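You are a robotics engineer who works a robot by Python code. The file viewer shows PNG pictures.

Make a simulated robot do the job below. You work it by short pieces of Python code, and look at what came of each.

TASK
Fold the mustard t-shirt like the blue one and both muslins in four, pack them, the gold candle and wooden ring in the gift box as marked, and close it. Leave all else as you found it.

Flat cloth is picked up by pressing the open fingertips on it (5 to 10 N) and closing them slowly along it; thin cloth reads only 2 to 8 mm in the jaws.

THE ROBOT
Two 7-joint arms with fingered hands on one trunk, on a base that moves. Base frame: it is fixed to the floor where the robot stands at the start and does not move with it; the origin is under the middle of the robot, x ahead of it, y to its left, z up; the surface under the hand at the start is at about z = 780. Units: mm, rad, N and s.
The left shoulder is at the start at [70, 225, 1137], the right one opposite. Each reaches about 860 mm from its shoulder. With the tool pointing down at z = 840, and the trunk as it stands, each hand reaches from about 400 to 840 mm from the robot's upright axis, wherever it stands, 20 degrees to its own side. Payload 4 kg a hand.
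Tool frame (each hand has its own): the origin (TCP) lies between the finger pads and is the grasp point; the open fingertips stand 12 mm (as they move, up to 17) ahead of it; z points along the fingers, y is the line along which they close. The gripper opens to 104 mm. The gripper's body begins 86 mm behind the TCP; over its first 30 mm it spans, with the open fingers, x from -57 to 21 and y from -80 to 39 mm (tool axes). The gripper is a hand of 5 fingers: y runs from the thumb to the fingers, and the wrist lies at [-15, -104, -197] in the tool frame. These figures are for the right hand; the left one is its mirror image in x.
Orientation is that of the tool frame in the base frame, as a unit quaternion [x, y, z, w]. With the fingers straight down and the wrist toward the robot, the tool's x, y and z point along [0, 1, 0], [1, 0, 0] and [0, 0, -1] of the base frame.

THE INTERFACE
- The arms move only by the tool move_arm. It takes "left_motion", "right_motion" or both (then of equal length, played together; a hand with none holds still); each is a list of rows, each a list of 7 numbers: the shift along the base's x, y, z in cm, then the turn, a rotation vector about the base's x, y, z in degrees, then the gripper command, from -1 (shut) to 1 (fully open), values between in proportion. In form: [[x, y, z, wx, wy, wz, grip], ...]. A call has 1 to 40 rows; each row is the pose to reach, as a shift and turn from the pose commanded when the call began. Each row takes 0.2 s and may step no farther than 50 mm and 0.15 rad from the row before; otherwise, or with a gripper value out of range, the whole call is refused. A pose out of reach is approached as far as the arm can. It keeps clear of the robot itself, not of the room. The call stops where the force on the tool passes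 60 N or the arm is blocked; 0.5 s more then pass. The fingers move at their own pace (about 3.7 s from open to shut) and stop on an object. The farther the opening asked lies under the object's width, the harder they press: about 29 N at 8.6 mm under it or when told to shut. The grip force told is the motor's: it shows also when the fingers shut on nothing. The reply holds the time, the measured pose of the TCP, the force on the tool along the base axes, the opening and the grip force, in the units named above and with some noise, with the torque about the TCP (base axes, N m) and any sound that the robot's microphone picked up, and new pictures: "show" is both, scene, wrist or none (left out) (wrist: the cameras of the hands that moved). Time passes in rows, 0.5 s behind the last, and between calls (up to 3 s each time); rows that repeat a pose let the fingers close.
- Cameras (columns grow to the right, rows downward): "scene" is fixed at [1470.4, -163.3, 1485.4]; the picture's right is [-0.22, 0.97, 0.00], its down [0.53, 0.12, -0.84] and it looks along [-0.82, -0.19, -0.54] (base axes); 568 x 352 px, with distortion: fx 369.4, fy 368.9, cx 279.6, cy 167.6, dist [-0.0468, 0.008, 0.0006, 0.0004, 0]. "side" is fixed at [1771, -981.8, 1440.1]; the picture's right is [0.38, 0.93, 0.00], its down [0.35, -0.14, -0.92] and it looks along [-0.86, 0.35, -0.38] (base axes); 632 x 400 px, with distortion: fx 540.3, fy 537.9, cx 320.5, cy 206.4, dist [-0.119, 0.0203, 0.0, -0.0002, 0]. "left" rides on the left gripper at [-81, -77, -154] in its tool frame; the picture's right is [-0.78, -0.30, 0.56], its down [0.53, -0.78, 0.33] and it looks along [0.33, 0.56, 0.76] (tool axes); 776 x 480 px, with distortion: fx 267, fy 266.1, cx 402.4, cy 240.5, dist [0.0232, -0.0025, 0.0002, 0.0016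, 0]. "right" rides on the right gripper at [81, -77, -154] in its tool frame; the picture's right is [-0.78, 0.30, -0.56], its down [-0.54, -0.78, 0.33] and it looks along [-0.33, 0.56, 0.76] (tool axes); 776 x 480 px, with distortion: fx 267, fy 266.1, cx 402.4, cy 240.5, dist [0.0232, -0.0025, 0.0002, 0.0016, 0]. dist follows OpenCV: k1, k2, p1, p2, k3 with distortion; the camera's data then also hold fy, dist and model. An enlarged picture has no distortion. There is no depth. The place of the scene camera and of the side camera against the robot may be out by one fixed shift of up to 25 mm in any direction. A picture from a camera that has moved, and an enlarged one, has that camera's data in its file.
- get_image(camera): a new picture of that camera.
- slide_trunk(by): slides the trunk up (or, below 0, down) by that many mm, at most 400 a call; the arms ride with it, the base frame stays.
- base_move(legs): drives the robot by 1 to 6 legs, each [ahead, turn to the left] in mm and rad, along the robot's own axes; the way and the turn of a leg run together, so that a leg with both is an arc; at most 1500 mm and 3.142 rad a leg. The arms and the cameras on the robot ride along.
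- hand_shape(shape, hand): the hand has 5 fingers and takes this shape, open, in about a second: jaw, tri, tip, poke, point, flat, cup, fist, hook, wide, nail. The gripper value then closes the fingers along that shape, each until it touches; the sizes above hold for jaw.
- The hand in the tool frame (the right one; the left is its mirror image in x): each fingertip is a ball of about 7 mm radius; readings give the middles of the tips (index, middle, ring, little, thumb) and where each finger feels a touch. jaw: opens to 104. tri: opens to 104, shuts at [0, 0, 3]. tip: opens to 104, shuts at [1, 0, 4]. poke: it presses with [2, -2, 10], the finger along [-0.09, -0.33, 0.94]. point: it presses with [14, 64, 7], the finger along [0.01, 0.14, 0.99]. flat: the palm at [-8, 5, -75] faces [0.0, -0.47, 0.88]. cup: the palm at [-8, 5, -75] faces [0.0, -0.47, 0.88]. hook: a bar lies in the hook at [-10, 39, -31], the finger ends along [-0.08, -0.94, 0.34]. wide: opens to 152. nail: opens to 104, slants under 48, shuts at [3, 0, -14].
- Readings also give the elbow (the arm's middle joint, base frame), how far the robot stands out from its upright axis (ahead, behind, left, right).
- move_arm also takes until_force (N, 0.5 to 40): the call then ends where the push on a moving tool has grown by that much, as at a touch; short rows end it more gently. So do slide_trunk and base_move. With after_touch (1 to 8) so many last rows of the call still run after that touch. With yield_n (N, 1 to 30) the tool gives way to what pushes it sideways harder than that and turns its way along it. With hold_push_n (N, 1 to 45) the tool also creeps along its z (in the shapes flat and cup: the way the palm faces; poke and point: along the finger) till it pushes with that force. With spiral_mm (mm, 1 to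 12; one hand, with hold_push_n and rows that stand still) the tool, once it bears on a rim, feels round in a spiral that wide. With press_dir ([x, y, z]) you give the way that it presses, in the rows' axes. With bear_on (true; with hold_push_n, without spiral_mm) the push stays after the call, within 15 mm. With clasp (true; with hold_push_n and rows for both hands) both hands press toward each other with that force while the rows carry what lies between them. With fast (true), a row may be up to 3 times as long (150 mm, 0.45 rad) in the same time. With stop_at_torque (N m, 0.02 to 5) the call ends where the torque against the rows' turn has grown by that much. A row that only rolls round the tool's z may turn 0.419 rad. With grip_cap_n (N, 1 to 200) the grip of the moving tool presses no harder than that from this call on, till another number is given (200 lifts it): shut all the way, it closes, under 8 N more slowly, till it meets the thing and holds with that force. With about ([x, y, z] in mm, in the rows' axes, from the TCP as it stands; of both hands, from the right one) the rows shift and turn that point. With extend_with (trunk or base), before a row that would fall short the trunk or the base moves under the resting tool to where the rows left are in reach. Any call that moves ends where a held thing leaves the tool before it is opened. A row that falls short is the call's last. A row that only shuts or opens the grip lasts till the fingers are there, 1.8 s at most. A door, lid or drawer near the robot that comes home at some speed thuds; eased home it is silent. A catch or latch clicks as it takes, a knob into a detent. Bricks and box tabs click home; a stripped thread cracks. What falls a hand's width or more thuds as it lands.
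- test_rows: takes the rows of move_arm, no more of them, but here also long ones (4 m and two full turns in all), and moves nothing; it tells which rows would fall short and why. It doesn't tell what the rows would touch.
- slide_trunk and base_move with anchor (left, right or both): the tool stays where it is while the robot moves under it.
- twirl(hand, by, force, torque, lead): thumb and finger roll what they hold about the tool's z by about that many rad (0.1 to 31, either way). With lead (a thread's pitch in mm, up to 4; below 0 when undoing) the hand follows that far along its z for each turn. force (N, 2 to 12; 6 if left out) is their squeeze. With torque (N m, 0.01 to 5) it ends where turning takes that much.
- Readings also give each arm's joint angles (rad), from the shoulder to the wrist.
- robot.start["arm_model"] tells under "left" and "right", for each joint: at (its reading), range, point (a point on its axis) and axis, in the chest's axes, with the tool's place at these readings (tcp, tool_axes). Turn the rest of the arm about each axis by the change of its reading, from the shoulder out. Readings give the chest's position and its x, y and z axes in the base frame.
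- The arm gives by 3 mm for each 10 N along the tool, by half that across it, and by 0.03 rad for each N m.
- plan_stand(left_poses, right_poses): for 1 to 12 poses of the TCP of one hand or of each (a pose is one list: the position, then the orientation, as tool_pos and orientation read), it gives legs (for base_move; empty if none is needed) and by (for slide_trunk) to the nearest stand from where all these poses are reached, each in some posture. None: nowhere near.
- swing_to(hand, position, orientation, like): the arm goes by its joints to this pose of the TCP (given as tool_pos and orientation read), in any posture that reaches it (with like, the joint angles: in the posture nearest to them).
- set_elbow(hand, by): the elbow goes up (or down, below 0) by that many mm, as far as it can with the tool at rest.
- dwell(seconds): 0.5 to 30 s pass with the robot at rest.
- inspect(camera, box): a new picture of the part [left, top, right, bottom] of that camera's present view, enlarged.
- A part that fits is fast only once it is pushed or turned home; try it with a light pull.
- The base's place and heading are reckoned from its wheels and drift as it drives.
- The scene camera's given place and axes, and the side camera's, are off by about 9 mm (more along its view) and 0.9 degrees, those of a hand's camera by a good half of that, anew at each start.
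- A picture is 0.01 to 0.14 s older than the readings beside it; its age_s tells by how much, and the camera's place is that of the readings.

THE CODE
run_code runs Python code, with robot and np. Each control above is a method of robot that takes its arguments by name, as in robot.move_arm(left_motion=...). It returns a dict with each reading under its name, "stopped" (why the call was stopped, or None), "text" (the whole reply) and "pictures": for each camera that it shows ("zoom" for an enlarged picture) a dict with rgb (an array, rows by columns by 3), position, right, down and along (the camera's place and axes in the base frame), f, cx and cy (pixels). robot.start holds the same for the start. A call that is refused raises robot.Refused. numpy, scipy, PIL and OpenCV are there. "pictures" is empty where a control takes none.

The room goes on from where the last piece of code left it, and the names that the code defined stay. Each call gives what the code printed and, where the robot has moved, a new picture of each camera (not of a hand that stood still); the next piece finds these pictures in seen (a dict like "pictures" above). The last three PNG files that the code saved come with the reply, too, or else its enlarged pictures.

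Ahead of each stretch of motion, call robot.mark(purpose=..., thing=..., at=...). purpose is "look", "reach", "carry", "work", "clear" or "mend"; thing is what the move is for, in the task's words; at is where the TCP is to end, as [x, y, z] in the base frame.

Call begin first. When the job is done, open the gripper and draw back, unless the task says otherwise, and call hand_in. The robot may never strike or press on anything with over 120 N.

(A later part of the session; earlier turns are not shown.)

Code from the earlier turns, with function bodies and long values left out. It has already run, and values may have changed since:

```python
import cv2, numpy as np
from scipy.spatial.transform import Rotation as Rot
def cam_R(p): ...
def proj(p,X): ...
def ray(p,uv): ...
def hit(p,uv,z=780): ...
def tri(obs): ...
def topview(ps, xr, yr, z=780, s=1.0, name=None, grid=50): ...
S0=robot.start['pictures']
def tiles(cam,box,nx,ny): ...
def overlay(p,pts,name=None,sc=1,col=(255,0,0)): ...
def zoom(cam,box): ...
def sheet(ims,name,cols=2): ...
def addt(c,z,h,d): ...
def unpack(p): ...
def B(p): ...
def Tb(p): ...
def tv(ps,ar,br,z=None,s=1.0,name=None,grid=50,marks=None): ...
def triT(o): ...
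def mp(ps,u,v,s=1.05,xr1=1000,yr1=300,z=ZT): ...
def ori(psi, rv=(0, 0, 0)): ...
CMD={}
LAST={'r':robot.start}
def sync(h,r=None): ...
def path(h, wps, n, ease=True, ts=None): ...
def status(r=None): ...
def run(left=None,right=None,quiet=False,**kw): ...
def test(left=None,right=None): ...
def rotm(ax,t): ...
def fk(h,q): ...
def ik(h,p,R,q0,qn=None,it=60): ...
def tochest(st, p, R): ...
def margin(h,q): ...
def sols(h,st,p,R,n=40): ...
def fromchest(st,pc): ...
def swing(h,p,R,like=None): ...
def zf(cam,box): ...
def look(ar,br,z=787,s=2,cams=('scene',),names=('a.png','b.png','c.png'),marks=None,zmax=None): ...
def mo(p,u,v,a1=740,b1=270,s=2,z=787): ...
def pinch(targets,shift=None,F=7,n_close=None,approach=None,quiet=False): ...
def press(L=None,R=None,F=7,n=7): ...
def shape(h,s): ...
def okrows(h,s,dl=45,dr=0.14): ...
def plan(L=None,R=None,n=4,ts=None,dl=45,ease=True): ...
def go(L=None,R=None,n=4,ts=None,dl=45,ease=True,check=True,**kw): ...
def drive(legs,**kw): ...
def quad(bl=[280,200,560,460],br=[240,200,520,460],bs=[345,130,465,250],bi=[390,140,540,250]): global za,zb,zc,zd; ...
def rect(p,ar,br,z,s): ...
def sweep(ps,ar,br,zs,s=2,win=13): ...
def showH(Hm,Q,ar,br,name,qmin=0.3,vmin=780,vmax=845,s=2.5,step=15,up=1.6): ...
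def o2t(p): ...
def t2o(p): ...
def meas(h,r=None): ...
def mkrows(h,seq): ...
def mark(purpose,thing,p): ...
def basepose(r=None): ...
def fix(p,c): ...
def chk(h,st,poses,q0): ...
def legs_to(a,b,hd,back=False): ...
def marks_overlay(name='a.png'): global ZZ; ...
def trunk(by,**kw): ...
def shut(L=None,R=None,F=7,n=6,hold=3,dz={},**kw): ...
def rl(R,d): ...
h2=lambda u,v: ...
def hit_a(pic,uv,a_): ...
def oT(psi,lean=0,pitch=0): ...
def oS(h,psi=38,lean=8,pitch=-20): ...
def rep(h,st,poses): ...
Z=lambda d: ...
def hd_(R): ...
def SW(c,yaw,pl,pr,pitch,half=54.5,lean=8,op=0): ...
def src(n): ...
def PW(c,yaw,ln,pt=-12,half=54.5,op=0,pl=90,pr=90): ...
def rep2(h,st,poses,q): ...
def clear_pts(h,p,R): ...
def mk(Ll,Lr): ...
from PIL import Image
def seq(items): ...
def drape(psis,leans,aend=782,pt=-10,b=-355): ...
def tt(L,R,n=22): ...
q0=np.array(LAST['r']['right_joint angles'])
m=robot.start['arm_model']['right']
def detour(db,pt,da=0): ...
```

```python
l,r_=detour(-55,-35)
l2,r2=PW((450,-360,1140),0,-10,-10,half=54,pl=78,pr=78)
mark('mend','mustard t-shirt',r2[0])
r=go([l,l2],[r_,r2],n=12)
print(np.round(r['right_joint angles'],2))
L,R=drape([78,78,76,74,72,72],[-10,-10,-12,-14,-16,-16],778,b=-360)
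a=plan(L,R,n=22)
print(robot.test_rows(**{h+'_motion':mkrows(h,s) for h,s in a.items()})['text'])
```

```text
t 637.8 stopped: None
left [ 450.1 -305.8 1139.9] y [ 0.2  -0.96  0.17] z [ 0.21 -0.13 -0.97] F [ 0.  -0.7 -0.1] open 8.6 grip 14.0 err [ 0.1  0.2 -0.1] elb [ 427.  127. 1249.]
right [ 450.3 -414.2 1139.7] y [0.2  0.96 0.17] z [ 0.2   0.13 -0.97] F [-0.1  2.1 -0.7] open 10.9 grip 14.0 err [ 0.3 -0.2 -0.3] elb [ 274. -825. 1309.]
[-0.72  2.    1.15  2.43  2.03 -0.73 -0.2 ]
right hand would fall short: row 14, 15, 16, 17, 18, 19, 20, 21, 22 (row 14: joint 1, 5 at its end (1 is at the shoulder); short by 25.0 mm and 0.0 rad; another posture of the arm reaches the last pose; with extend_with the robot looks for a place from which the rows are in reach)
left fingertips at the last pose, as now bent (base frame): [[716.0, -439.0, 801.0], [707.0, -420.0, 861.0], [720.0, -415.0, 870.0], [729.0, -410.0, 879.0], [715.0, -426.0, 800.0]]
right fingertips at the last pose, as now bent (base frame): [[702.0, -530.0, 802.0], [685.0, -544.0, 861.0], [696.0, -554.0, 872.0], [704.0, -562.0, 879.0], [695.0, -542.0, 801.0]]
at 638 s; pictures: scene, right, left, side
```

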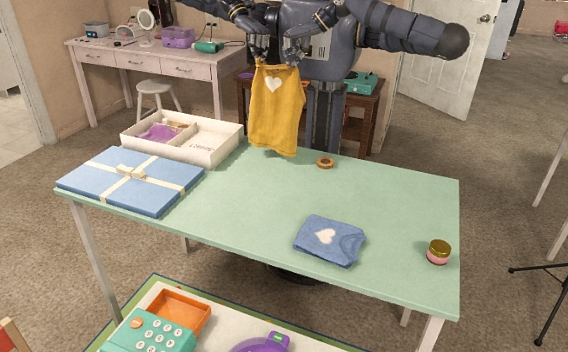

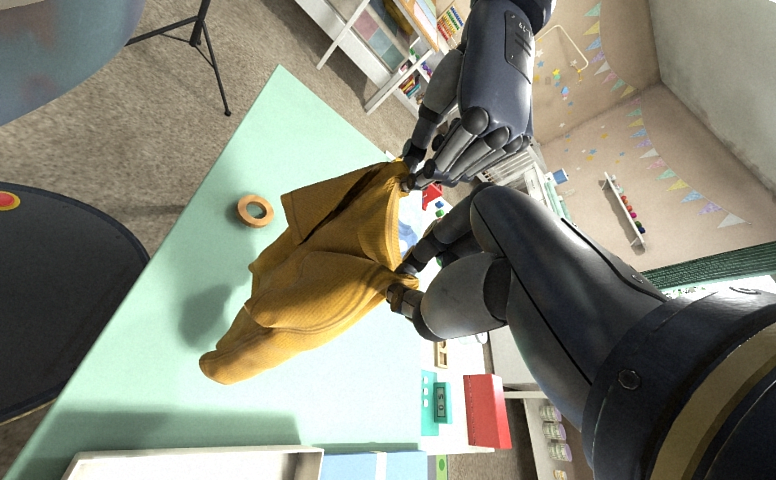

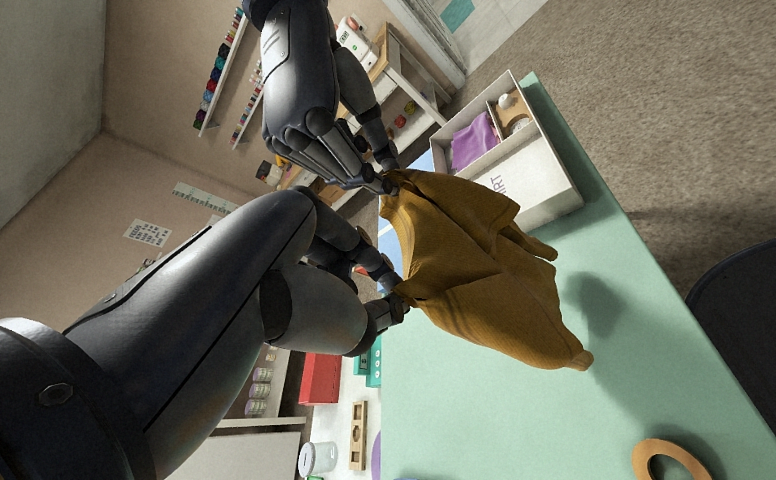

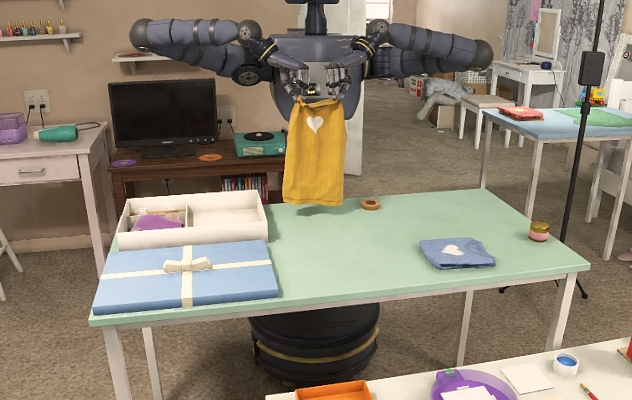

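```python
from scipy.optimize import least_squares
st=basepose();q0=np.array(LAST['r']['right_joint angles'])
def onaxis(a,z,lean,pt,psi=78):
    R_=oS('right',psi,lean,pt)
    def f(x):
        q=np.r_[x[0],np.pi/2,0,x[1:5]]
        pp,RR,Ps,As=fk('right',q)
        pc,Rc=tochest(st,[a,x[5],z],R_)
        return np.r_[(pc-pp)/300,Rot.from_matrix(Rc@RR.T).as_rotvec()]
    s=least_squares(f,np.r_[q0[0]+q0[2],q0[3:],-480])
    return np.round(s.x,2),round(s.cost,6)
for a_,z,ln,pt in [(450,1150,-10,-35),(450,1150,-10,-45),(450,1150,-10,-10),(470,1150,-10,-35),(440,1150,-10,-35),(450,1150,-15,-40)]:
    print(a_,z,ln,pt,onaxis(a_,z,ln,pt))
```

```text
450 1150 -10 -35 (array([ 2.3000e-01,  2.4800e+00,  2.3500e+00, -5.4000e-01, -7.7000e-01,
       -4.4454e+02]), np.float64(0.0))
450 1150 -10 -45 (array([ 7.0000e-02,  2.5200e+00,  2.6500e+00, -3.4000e-01, -1.1600e+00,
       -4.2289e+02]), np.float64(0.0))
450 1150 -10 -10 (array([ 5.0000e-01,  2.3000e+00,  2.2400e+00, -1.1600e+00, -6.4000e-01,
       -5.4674e+02]), np.float64(0.0))
470 1150 -10 -35 (array([ 2.1000e-01,  2.3900e+00,  2.4500e+00, -6.0000e-01, -9.0000e-01,
       -4.6399e+02]), np.float64(0.0))
440 1150 -10 -35 (array([ 2.4000e-01,  2.5200e+00,  2.3000e+00, -5.1000e-01, -7.0000e-01,
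       -4.3604e+02]), np.float64(0.0))
450 1150 -15 -40 (array([ 1.6000e-01,  2.5700e+00,  2.2000e+00, -3.3000e-01, -7.0000e-01,
       -4.2385e+02]), np.float64(0.0))
at 638 s; pictures: none, as the robot has not moved
```

```python
x,_=onaxis(458,1150,-10,-35);print(x)
bR=x[5]
l=(np.array([458,bR+100,1150.]),CMD['left'][1],0);r_=(np.array([458,bR,1150.]),oS('right',78,-10,-35),0)
mark('mend','mustard t-shirt',r_[0])
r=go([l],[r_],n=6)
print(np.round(r['right_joint angles'],3))
```

```text
[ 2.200e-01  2.450e+00  2.390e+00 -5.600e-01 -8.200e-01 -4.519e+02]
t 639.8 stopped: None
left [ 458.5 -351.4 1150. ] y [ 0.2  -0.96  0.17] z [ 0.21 -0.13 -0.97] F [ 0.5  0.8 -0.4] open 8.6 grip 14.0 err [0.5 0.5 0. ] elb [ 456.   80. 1267.]
right [ 458.5 -451.7 1149.5] y [0.17 0.8  0.57] z [ 0.29  0.52 -0.81] F [0.8 3.8 1.4] open 10.9 grip 13.9 err [ 0.5  0.2 -0.5] elb [ 184. -861. 1203.]
[-0.89   1.566  1.11   2.438  2.4   -0.569 -0.841]
at 640 s; pictures: scene, right, left, side
```

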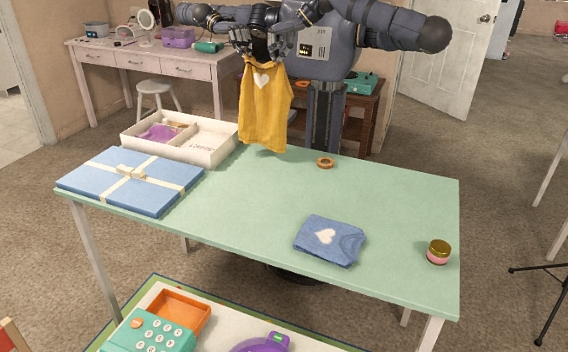

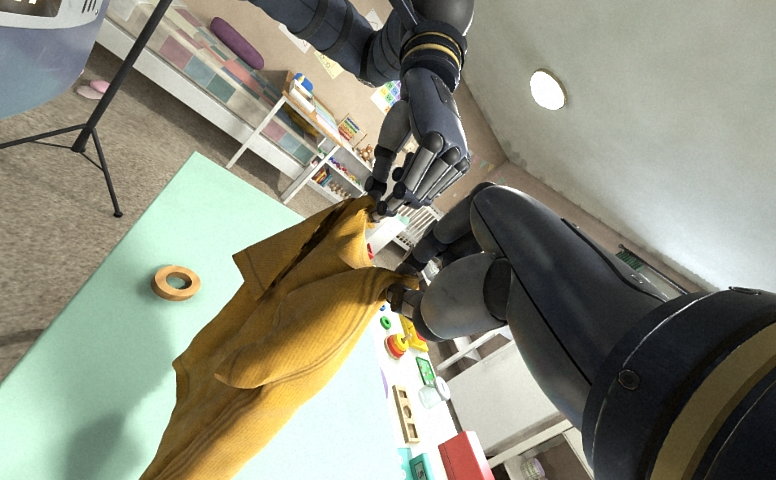

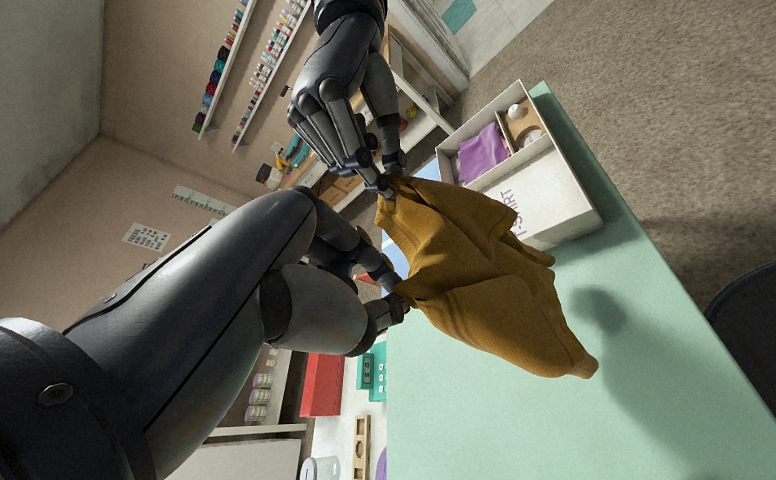

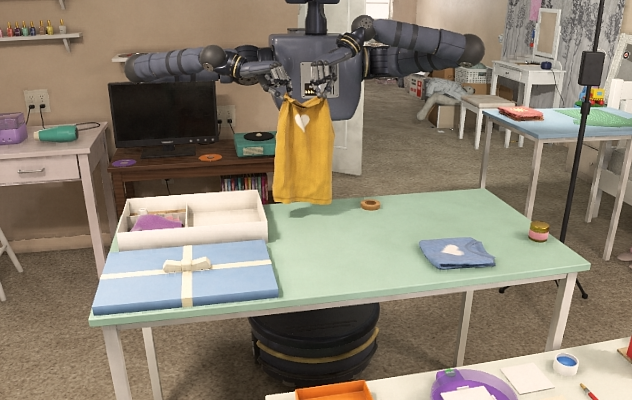

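```python
r=robot.set_elbow(hand='right',by=-70);LAST['r']=r;status(r);print(np.round(r['right_joint angles'],2))
L,R=drape([78,78,76,74,72,72],[-10,-10,-12,-14,-16,-16],778,b=-362)
l2,r2=PW((452,-364,1142),0,-10,-10,half=54,pl=78,pr=78)
a=plan([l2]+L,[r2]+R,n=26)
print(robot.test_rows(**{h+'_motion':mkrows(h,s) for h,s in a.items()})['text'])
```

```text
t 643.5 stopped: None
left [ 459.6 -351.3 1149.6] y [ 0.2  -0.96  0.17] z [ 0.21 -0.13 -0.97] F [ 1.6  0.5 -0.2] open 8.6 grip 14.1 err [ 1.6  0.6 -0.4] elb [ 456.   80. 1267.]
right [ 459.4 -451.  1149.3] y [0.17 0.8  0.57] z [ 0.29  0.52 -0.81] F [-2.   2.6  0.8] open 10.9 grip 14.4 err [ 1.4  0.9 -0.7] elb [ 204. -854. 1136.]
[ 0.26  1.35  0.06  2.44  2.13 -0.75 -0.59]
every row is in reach
left fingertips at the last pose, as now bent (base frame): [[716.0, -441.0, 801.0], [706.0, -422.0, 861.0], [719.0, -417.0, 870.0], [729.0, -412.0, 879.0], [714.0, -428.0, 800.0]]
right fingertips at the last pose, as now bent (base frame): [[701.0, -532.0, 802.0], [685.0, -546.0, 861.0], [696.0, -556.0, 872.0], [703.0, -564.0, 879.0], [695.0, -544.0, 801.0]]
at 644 s; pictures: scene, side
```

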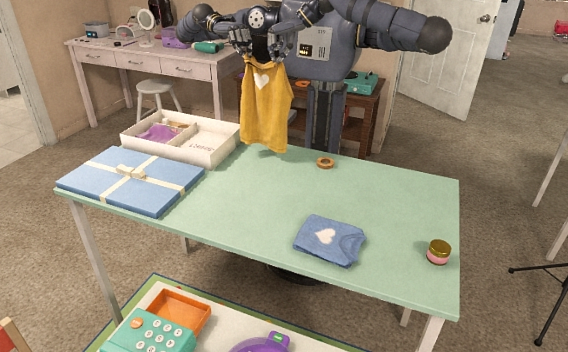

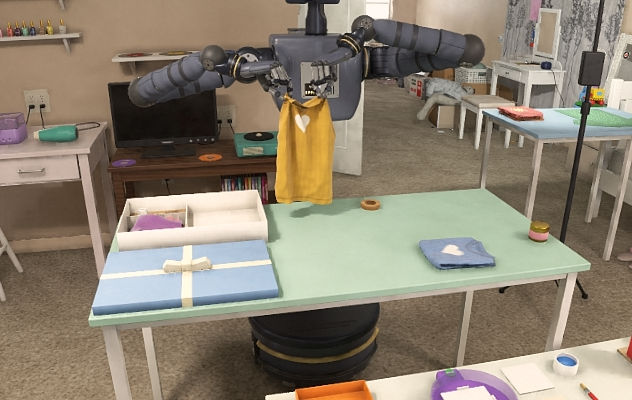

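```python
mark('carry','mustard t-shirt',R[-1][0])
r=go([l2]+L,[r2]+R,n=30,ts=[7,9,12,17,22,26,29],ease=False)
print(np.round(r['right_joint angles'],2))
look((380,860),(-530,-190),z=790,s=2,cams=('scene','side'),names=('b.png','c.png'))
```

```text
t 650.4 stopped: None
left [ 777.9 -307.4  803. ] y [ 0.31 -0.94  0.17] z [ 0.31 -0.07 -0.95] F [ 0.5  0.1 -1.2] open 8.6 grip 14.1 err [-0.1  0.6  0. ] elb [ 469.   -2. 1069.]
right [ 777.5 -415.4  802.9] y [0.3  0.94 0.17] z [ 0.31  0.07 -0.95] F [0.3 2.3 2.5] open 10.9 grip 14.1 err [-0.5  0.6 -0.1] elb [ 412. -650. 1009.]
[ 0.87  0.41 -0.91  1.05  1.42 -0.81 -1.13]
at 650 s; pictures: scene, right, left, side, b.png, c.png
```

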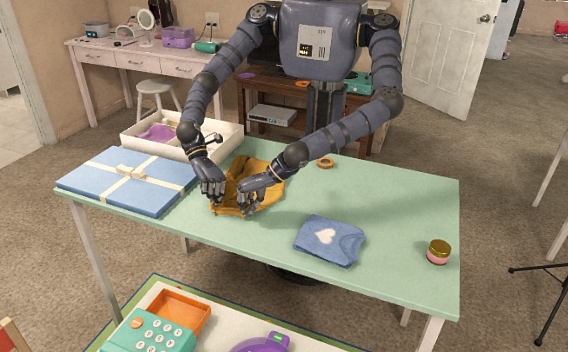

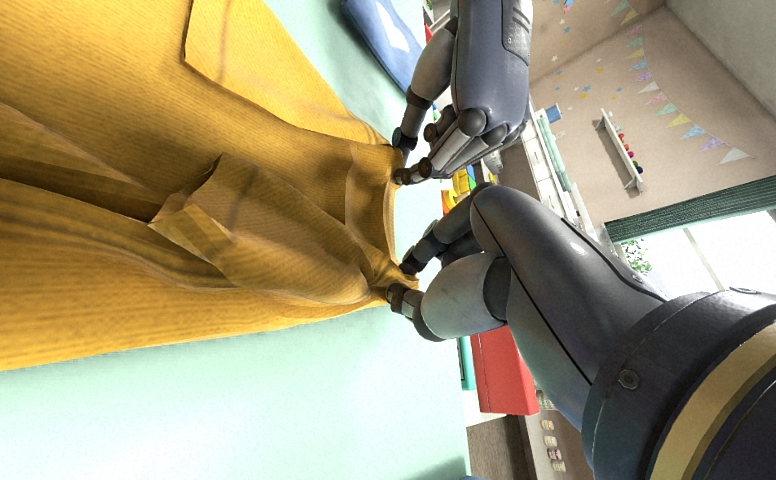

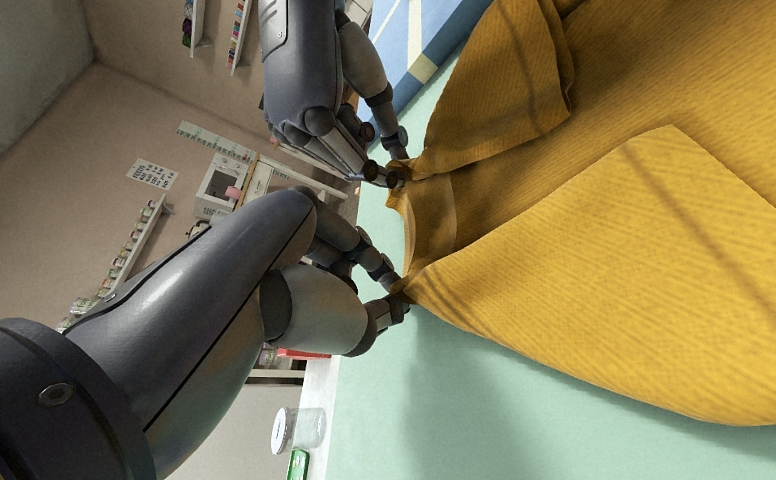

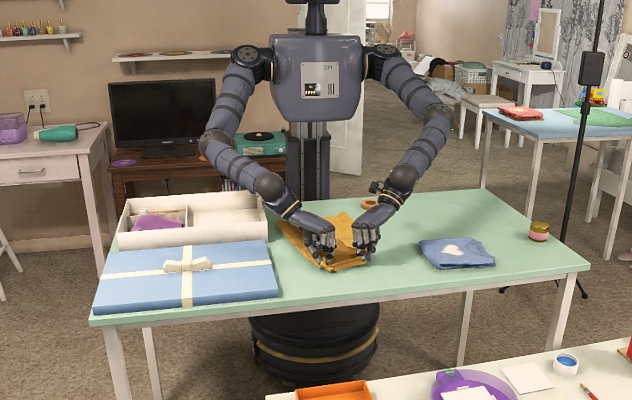

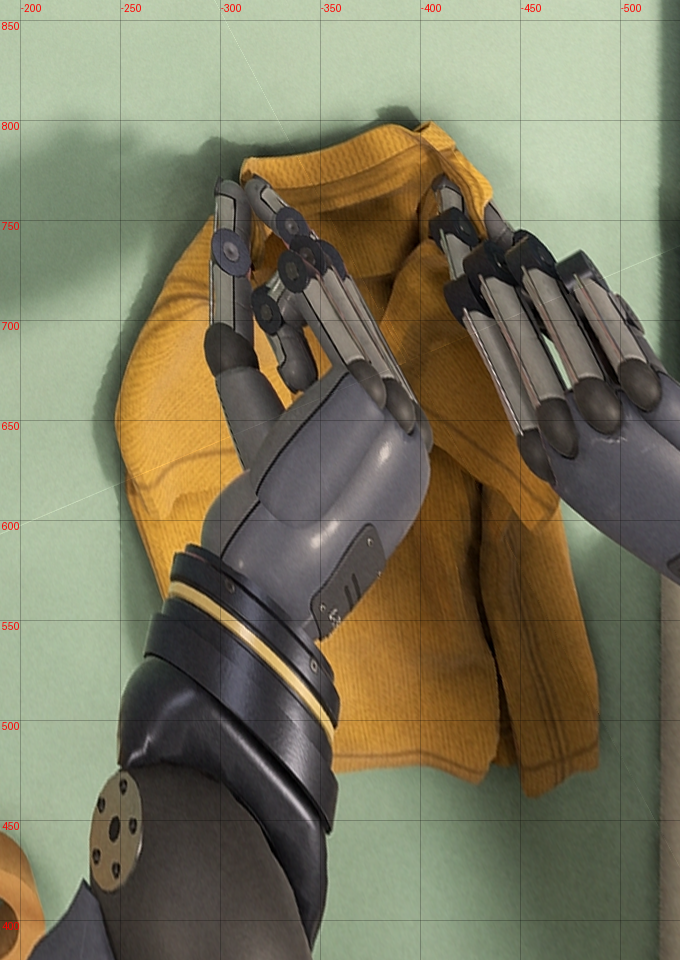

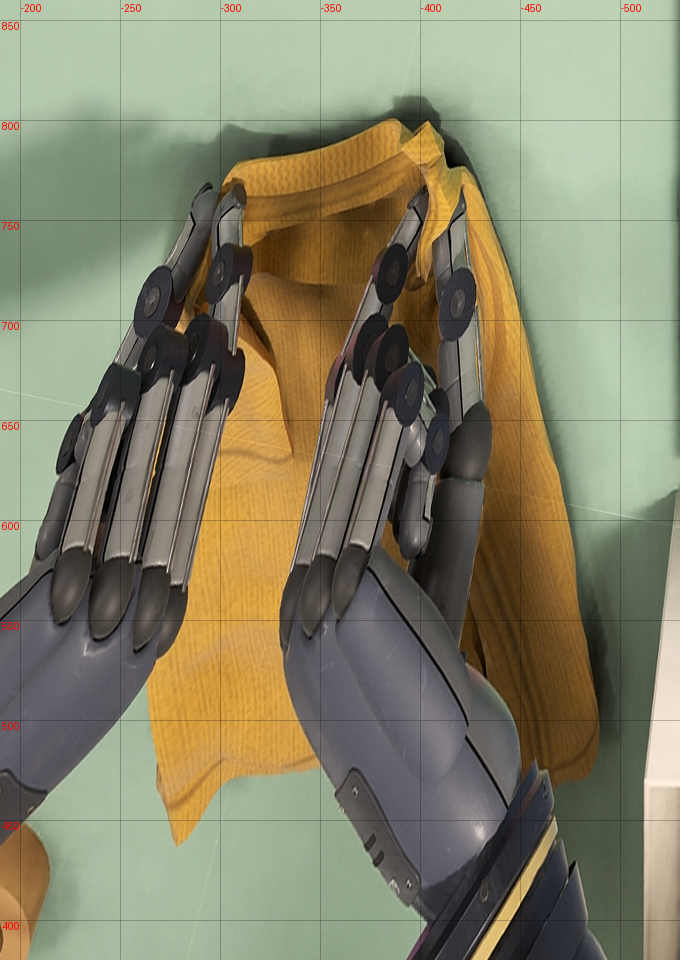

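```python
pl=CMD['left'][0];pr=CMD['right'][0]
mark('clear','mustard t-shirt',[680,-560,930])
r=go([(pl+[0,0,-2],None,24),(pl+[2,6,25],None,34),([740,-250,890],oS('left',62,-5,-12),40),([670,-170,930],oS('left',50,5,-15),44)],
     [(pr+[0,0,-2],None,28),(pr+[2,-6,25],None,38),([740,-480,890],oS('right',62,-5,-12),40),([670,-560,930],oS('right',50,5,-15),44)],n=15,ts=[4,7,11,15],ease=False)
look((400,860),(-540,-190),z=790,s=2,cams=('scene','side'),names=('b.png','c.png'))
```

```text
t 655.1 stopped: None
left [ 669.6 -169.3  930.2] y [ 0.62 -0.74  0.25] z [ 0.1  -0.24 -0.96] F [-0.4 -0.1 -0.3] open 43.7 grip 0.1 err [-0.4  0.7  0.2] elb [ 375.  177. 1143.]
right [ 669.2 -559.2  930.2] y [0.61 0.74 0.26] z [ 0.1   0.25 -0.96] F [0.1 3.6 1.4] open 42.6 grip 0.0 err [-0.8  0.8  0.2] elb [ 306. -799. 1061.]
at 655 s; pictures: scene, right, left, side, b.png, c.png
```

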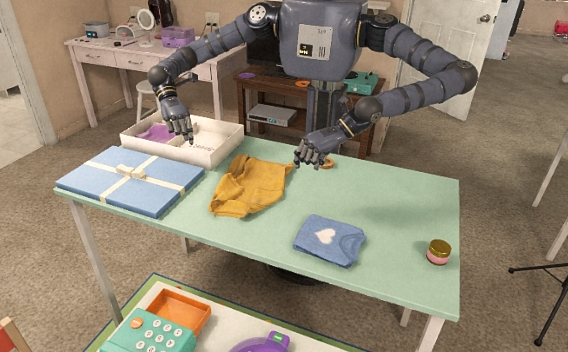

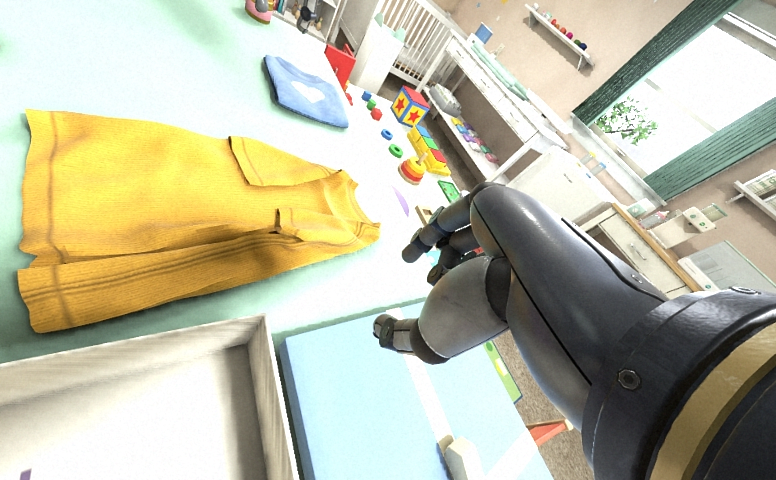

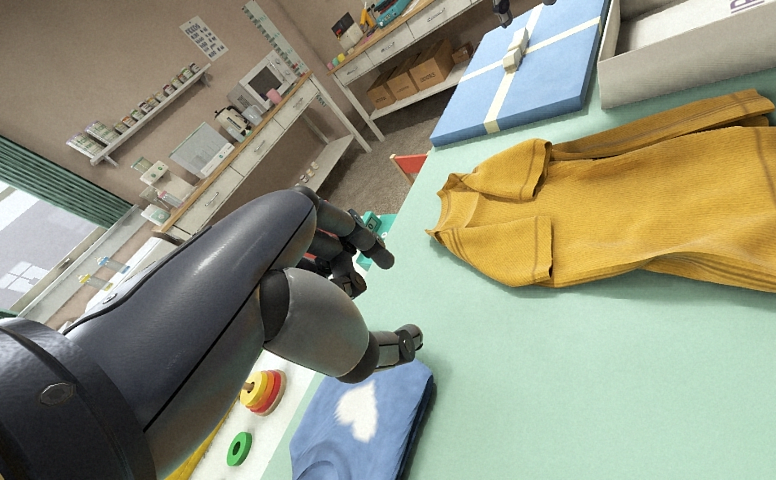

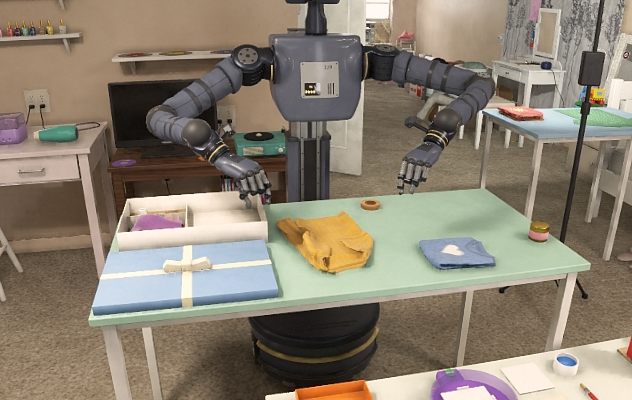

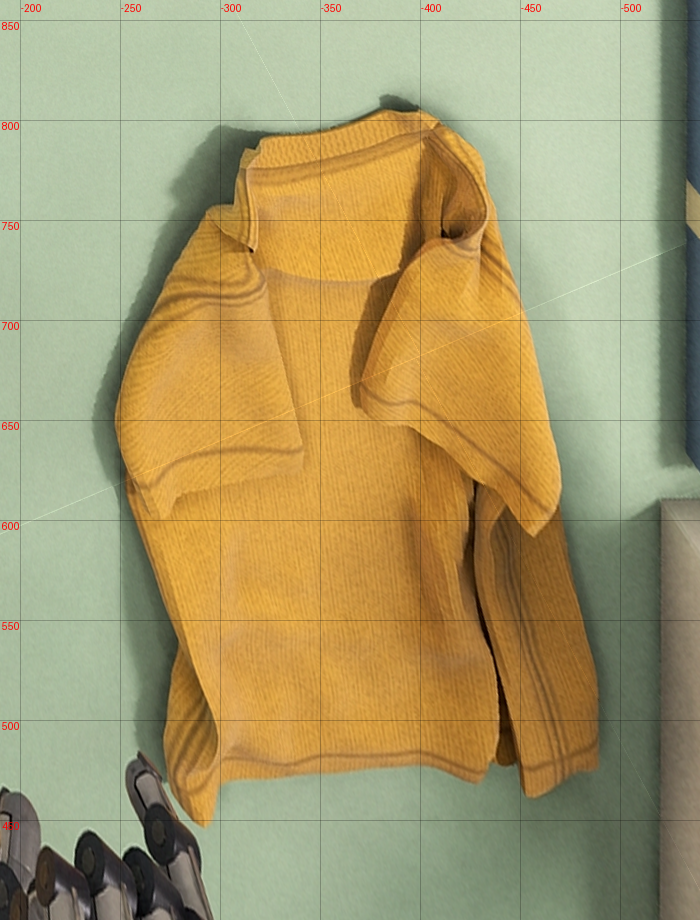

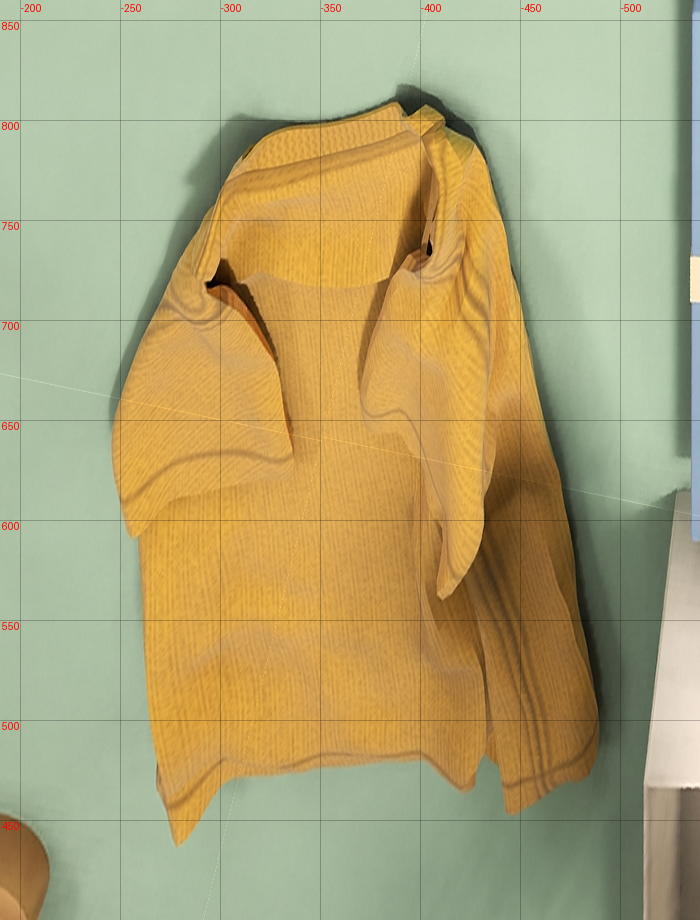

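```python
za=zf('left',[400,70,776,310]);zb=zf('right',[0,90,400,340])
zc=zf('scene',[195,145,305,225]);zd=zf('side',[265,200,385,280])
sheet([Image.fromarray(z['rgb']) for z in(za,zb,zc,zd)],'a.png')
look((400,860),(-540,-190),z=790,s=2,cams=('left','right'),names=('b.png','c.png'))
```

```text
at 655 s; pictures: a.png, b.png, c.png
```

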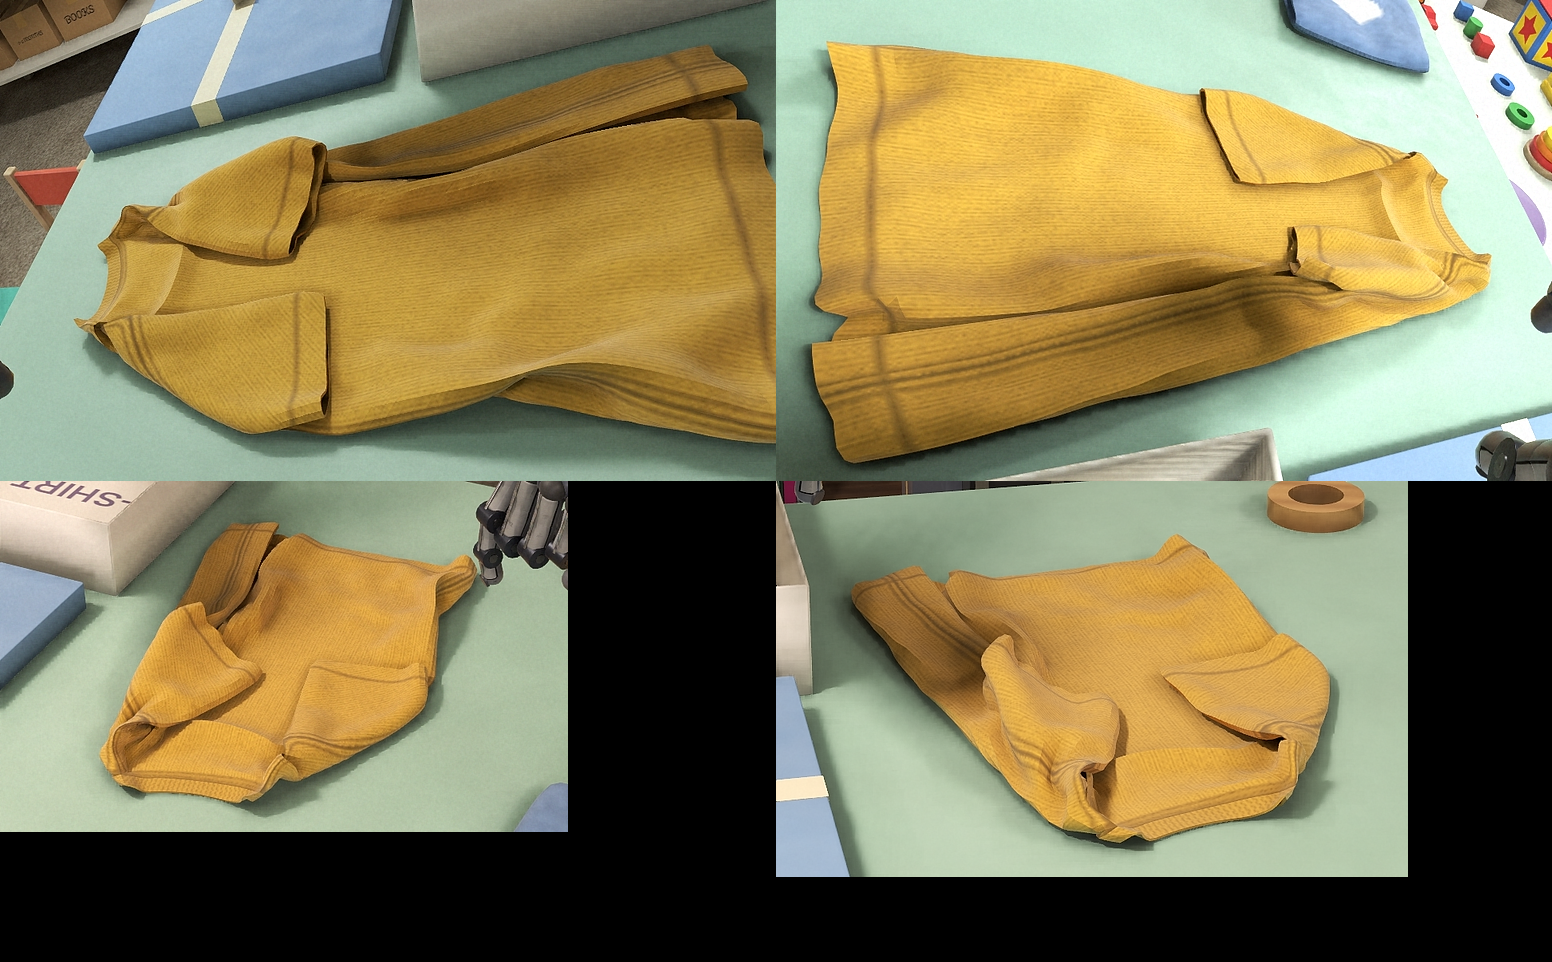

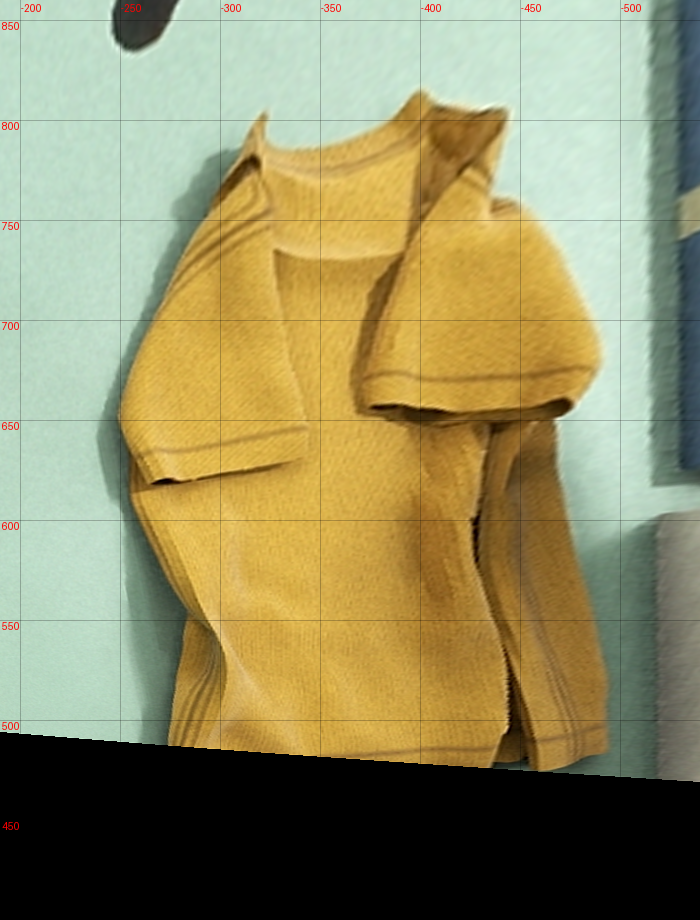

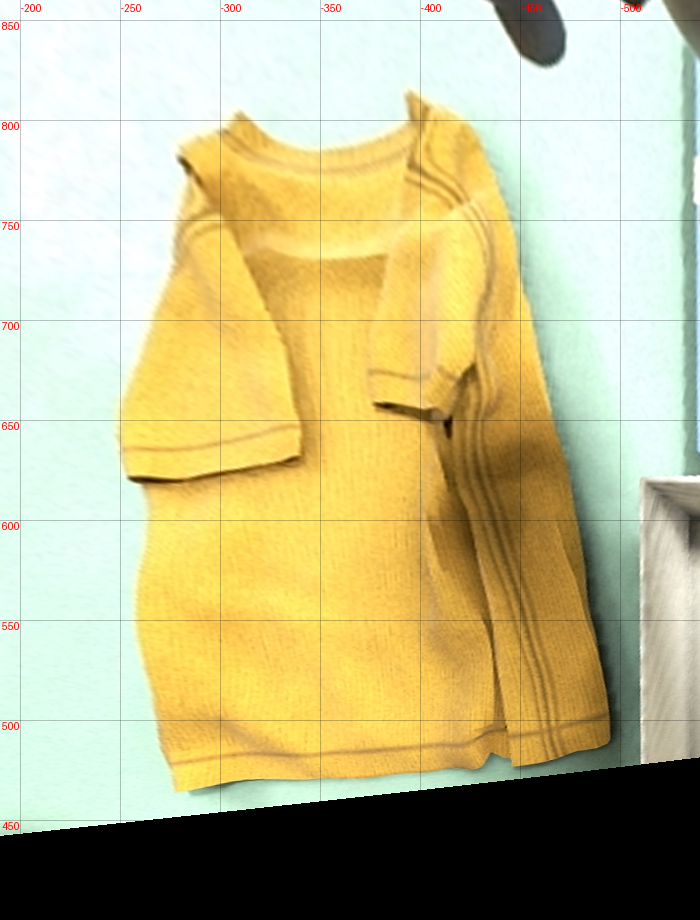

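```python
idx=[]
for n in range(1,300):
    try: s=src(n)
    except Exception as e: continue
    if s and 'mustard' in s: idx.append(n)
print(idx)
```

```text
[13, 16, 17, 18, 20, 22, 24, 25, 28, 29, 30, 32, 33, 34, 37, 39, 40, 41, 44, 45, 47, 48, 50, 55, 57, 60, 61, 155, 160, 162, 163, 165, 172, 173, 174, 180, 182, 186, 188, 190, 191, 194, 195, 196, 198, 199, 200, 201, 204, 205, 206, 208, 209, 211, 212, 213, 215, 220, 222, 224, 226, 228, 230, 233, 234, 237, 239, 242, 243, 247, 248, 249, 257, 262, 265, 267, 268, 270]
at 655 s; pictures: none, as the robot has not moved
```

```python
tv([fix(S0['scene'],'scene')],(300,900),(-260,270),z=786,s=1.5,name='a.png')
tv([fix(S0['side'],'side')],(300,900),(-260,270),z=786,s=1.5,name='b.png')
_=look((660,890),(-190,70),z=798,s=3,cams=('scene',),names=('c.png',))
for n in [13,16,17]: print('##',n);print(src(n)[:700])
```

```text
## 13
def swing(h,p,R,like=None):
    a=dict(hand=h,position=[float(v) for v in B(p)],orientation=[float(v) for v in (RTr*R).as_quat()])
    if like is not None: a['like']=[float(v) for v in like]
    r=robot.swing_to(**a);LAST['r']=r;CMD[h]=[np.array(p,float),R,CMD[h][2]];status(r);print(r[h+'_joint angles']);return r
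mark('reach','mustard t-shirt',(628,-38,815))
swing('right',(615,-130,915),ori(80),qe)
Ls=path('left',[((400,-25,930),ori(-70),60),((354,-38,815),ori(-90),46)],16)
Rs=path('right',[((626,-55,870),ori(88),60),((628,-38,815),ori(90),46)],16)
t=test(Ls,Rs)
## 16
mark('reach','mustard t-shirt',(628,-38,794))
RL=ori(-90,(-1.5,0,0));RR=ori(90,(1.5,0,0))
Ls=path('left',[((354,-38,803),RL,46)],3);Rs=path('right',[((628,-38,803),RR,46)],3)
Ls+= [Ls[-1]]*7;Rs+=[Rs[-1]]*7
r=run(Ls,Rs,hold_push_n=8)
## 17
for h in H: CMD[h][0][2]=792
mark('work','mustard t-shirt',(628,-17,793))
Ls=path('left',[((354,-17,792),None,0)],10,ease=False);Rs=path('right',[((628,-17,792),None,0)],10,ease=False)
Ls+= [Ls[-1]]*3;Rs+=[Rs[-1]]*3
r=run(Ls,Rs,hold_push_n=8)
at 655 s; pictures: a.png, b.png, c.png
```

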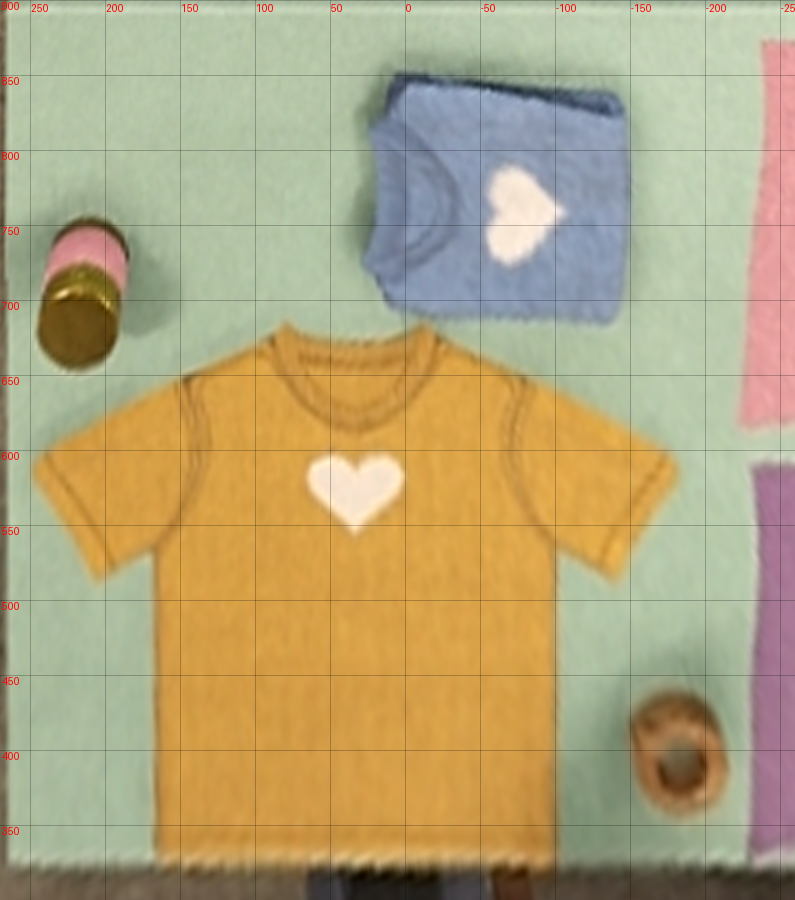

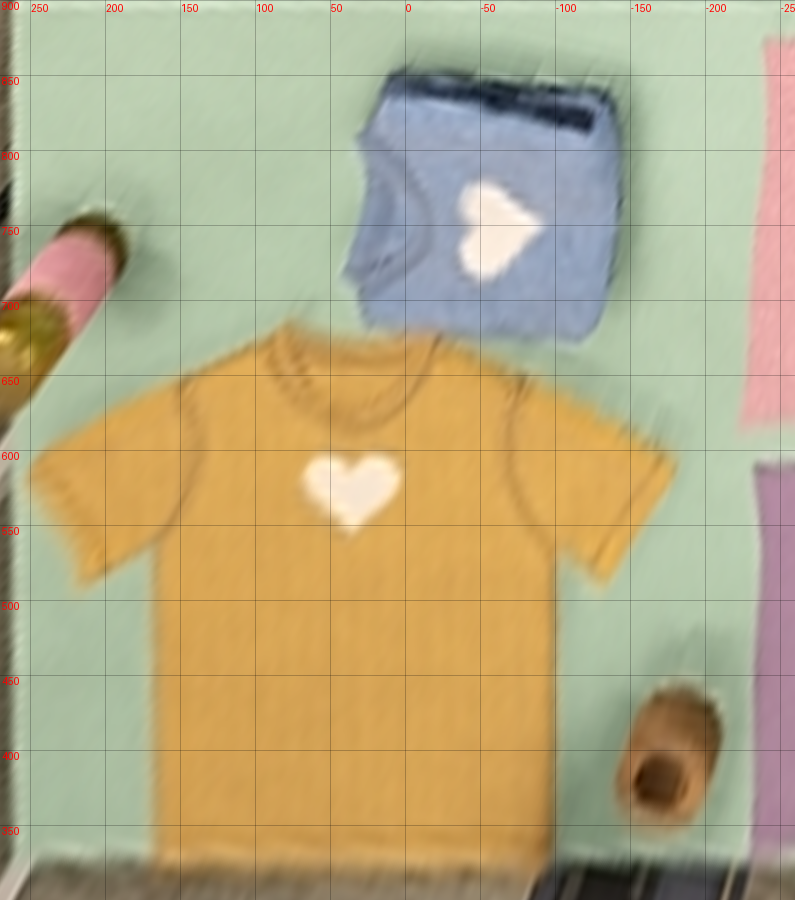

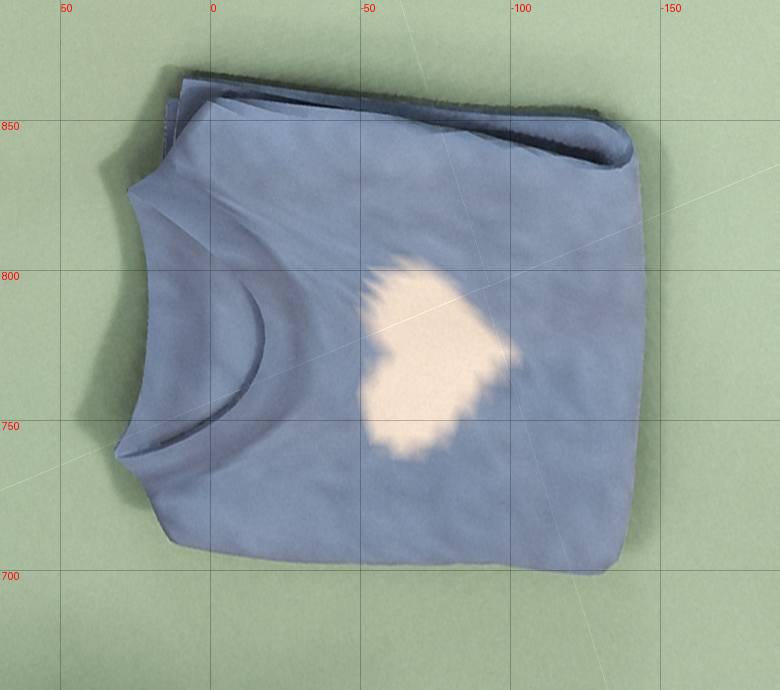

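```python
def T4(nm,a=None,b=None,c=None,d=None):
    l=[]
    if a: l.append((za,a))
    if b: l.append((zb,(b[0]-776,b[1])))
    if c: l.append((zc,(c[0],c[1]-481)))
    if d: l.append((zd,(d[0]-776,d[1]-481)))
    print(nm,triT(l))
T4('R seam x hemstitch',a=(676,60),b=(880,378))
T4('R bulge hem inner corner',a=(748,85),b=(812,345))
T4('R cuff top corner',a=(291,257),b=(1293,228),c=(263,676),d=(1118,706))
T4('R cuff low corner',a=(326,145),b=(1291,272),c=(203,603),d=(1000,636))
T4('L cuff top corner',a=(324,293),b=(1239,183),c=(313,662),d=(1165,675))
T4('L cuff low corner',a=(327,415),b=(1202,90),c=(432,672),d=(1290,637))
T4('L hem tip',b=(827,42),c=(468,556),d=(1177,534))
T4('back ridge hem',a=(760,122),b=(817,305),c=(290,535),d=(950,573))
T4('L neck',a=(75,322),b=(1447,178))
T4('R neck',a=(98,245),b=(1490,255))
z1=zf('right',[0,220,130,345]);z2=zf('left',[680,75,776,150]);z3=zf('scene',[225,148,265,178]);z4=zf('scene',[268,152,304,186])
sheet([Image.fromarray(z['rgb']) for z in(z1,z2,z3,z4)],'a.png')
```

```text
R seam x hemstitch (array([ 496.7, -469.7,  802.6]), [array([ 1.1, -0.3]), array([ 1.5, -0. ])])
R bulge hem inner corner (array([ 477.4, -450.2,  795.8]), [array([-4.6,  1.3]), array([-6. , -0.1])])
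R cuff top corner (array([ 657.7, -371.2,  787.1]), [array([-3.8,  3.2]), array([-4.2, -4.8]), array([-2.4,  0.5]), array([-5.9,  0.6])])
R cuff low corner (array([ 637.5, -430.3,  822.8]), [array([ 2.5, -0.2]), array([-2.4, -9.5]), array([-4.1,  0.7]), array([-3. ,  4.5])])
L cuff top corner (array([ 631.9, -339.7,  790.7]), [array([-2.5,  2.5]), array([-0.1, -3.4]), array([1.8, 1.3]), array([-8.,  0.])])
L cuff low corner (array([ 616.2, -258.9,  796.4]), [array([-3.8,  4.7]), array([-6.1, -6.2]), array([-6.6, -1.3]), array([0., 4.])])
L hem tip (array([ 464.5, -285. ,  799.5]), [array([-7.6, -8.2]), array([-2.4,  1. ]), array([0.1, 3.2])])
back ridge hem (array([ 476.4, -430.6,  792.4]), [array([-10.,  -1.]), array([-3.2, -0.9]), array([ 4.9, -0.5]), array([-4.5,  1.9])])
L neck (array([ 797.3, -315.5,  796. ]), [array([-1.5, -0.6]), array([-1.3,  0.5])])
R neck (array([ 811.9, -396.7,  792.3]), [array([-0.3, -0.1]), array([-0.3,  0.1])])
at 655 s; pictures: a.png
```

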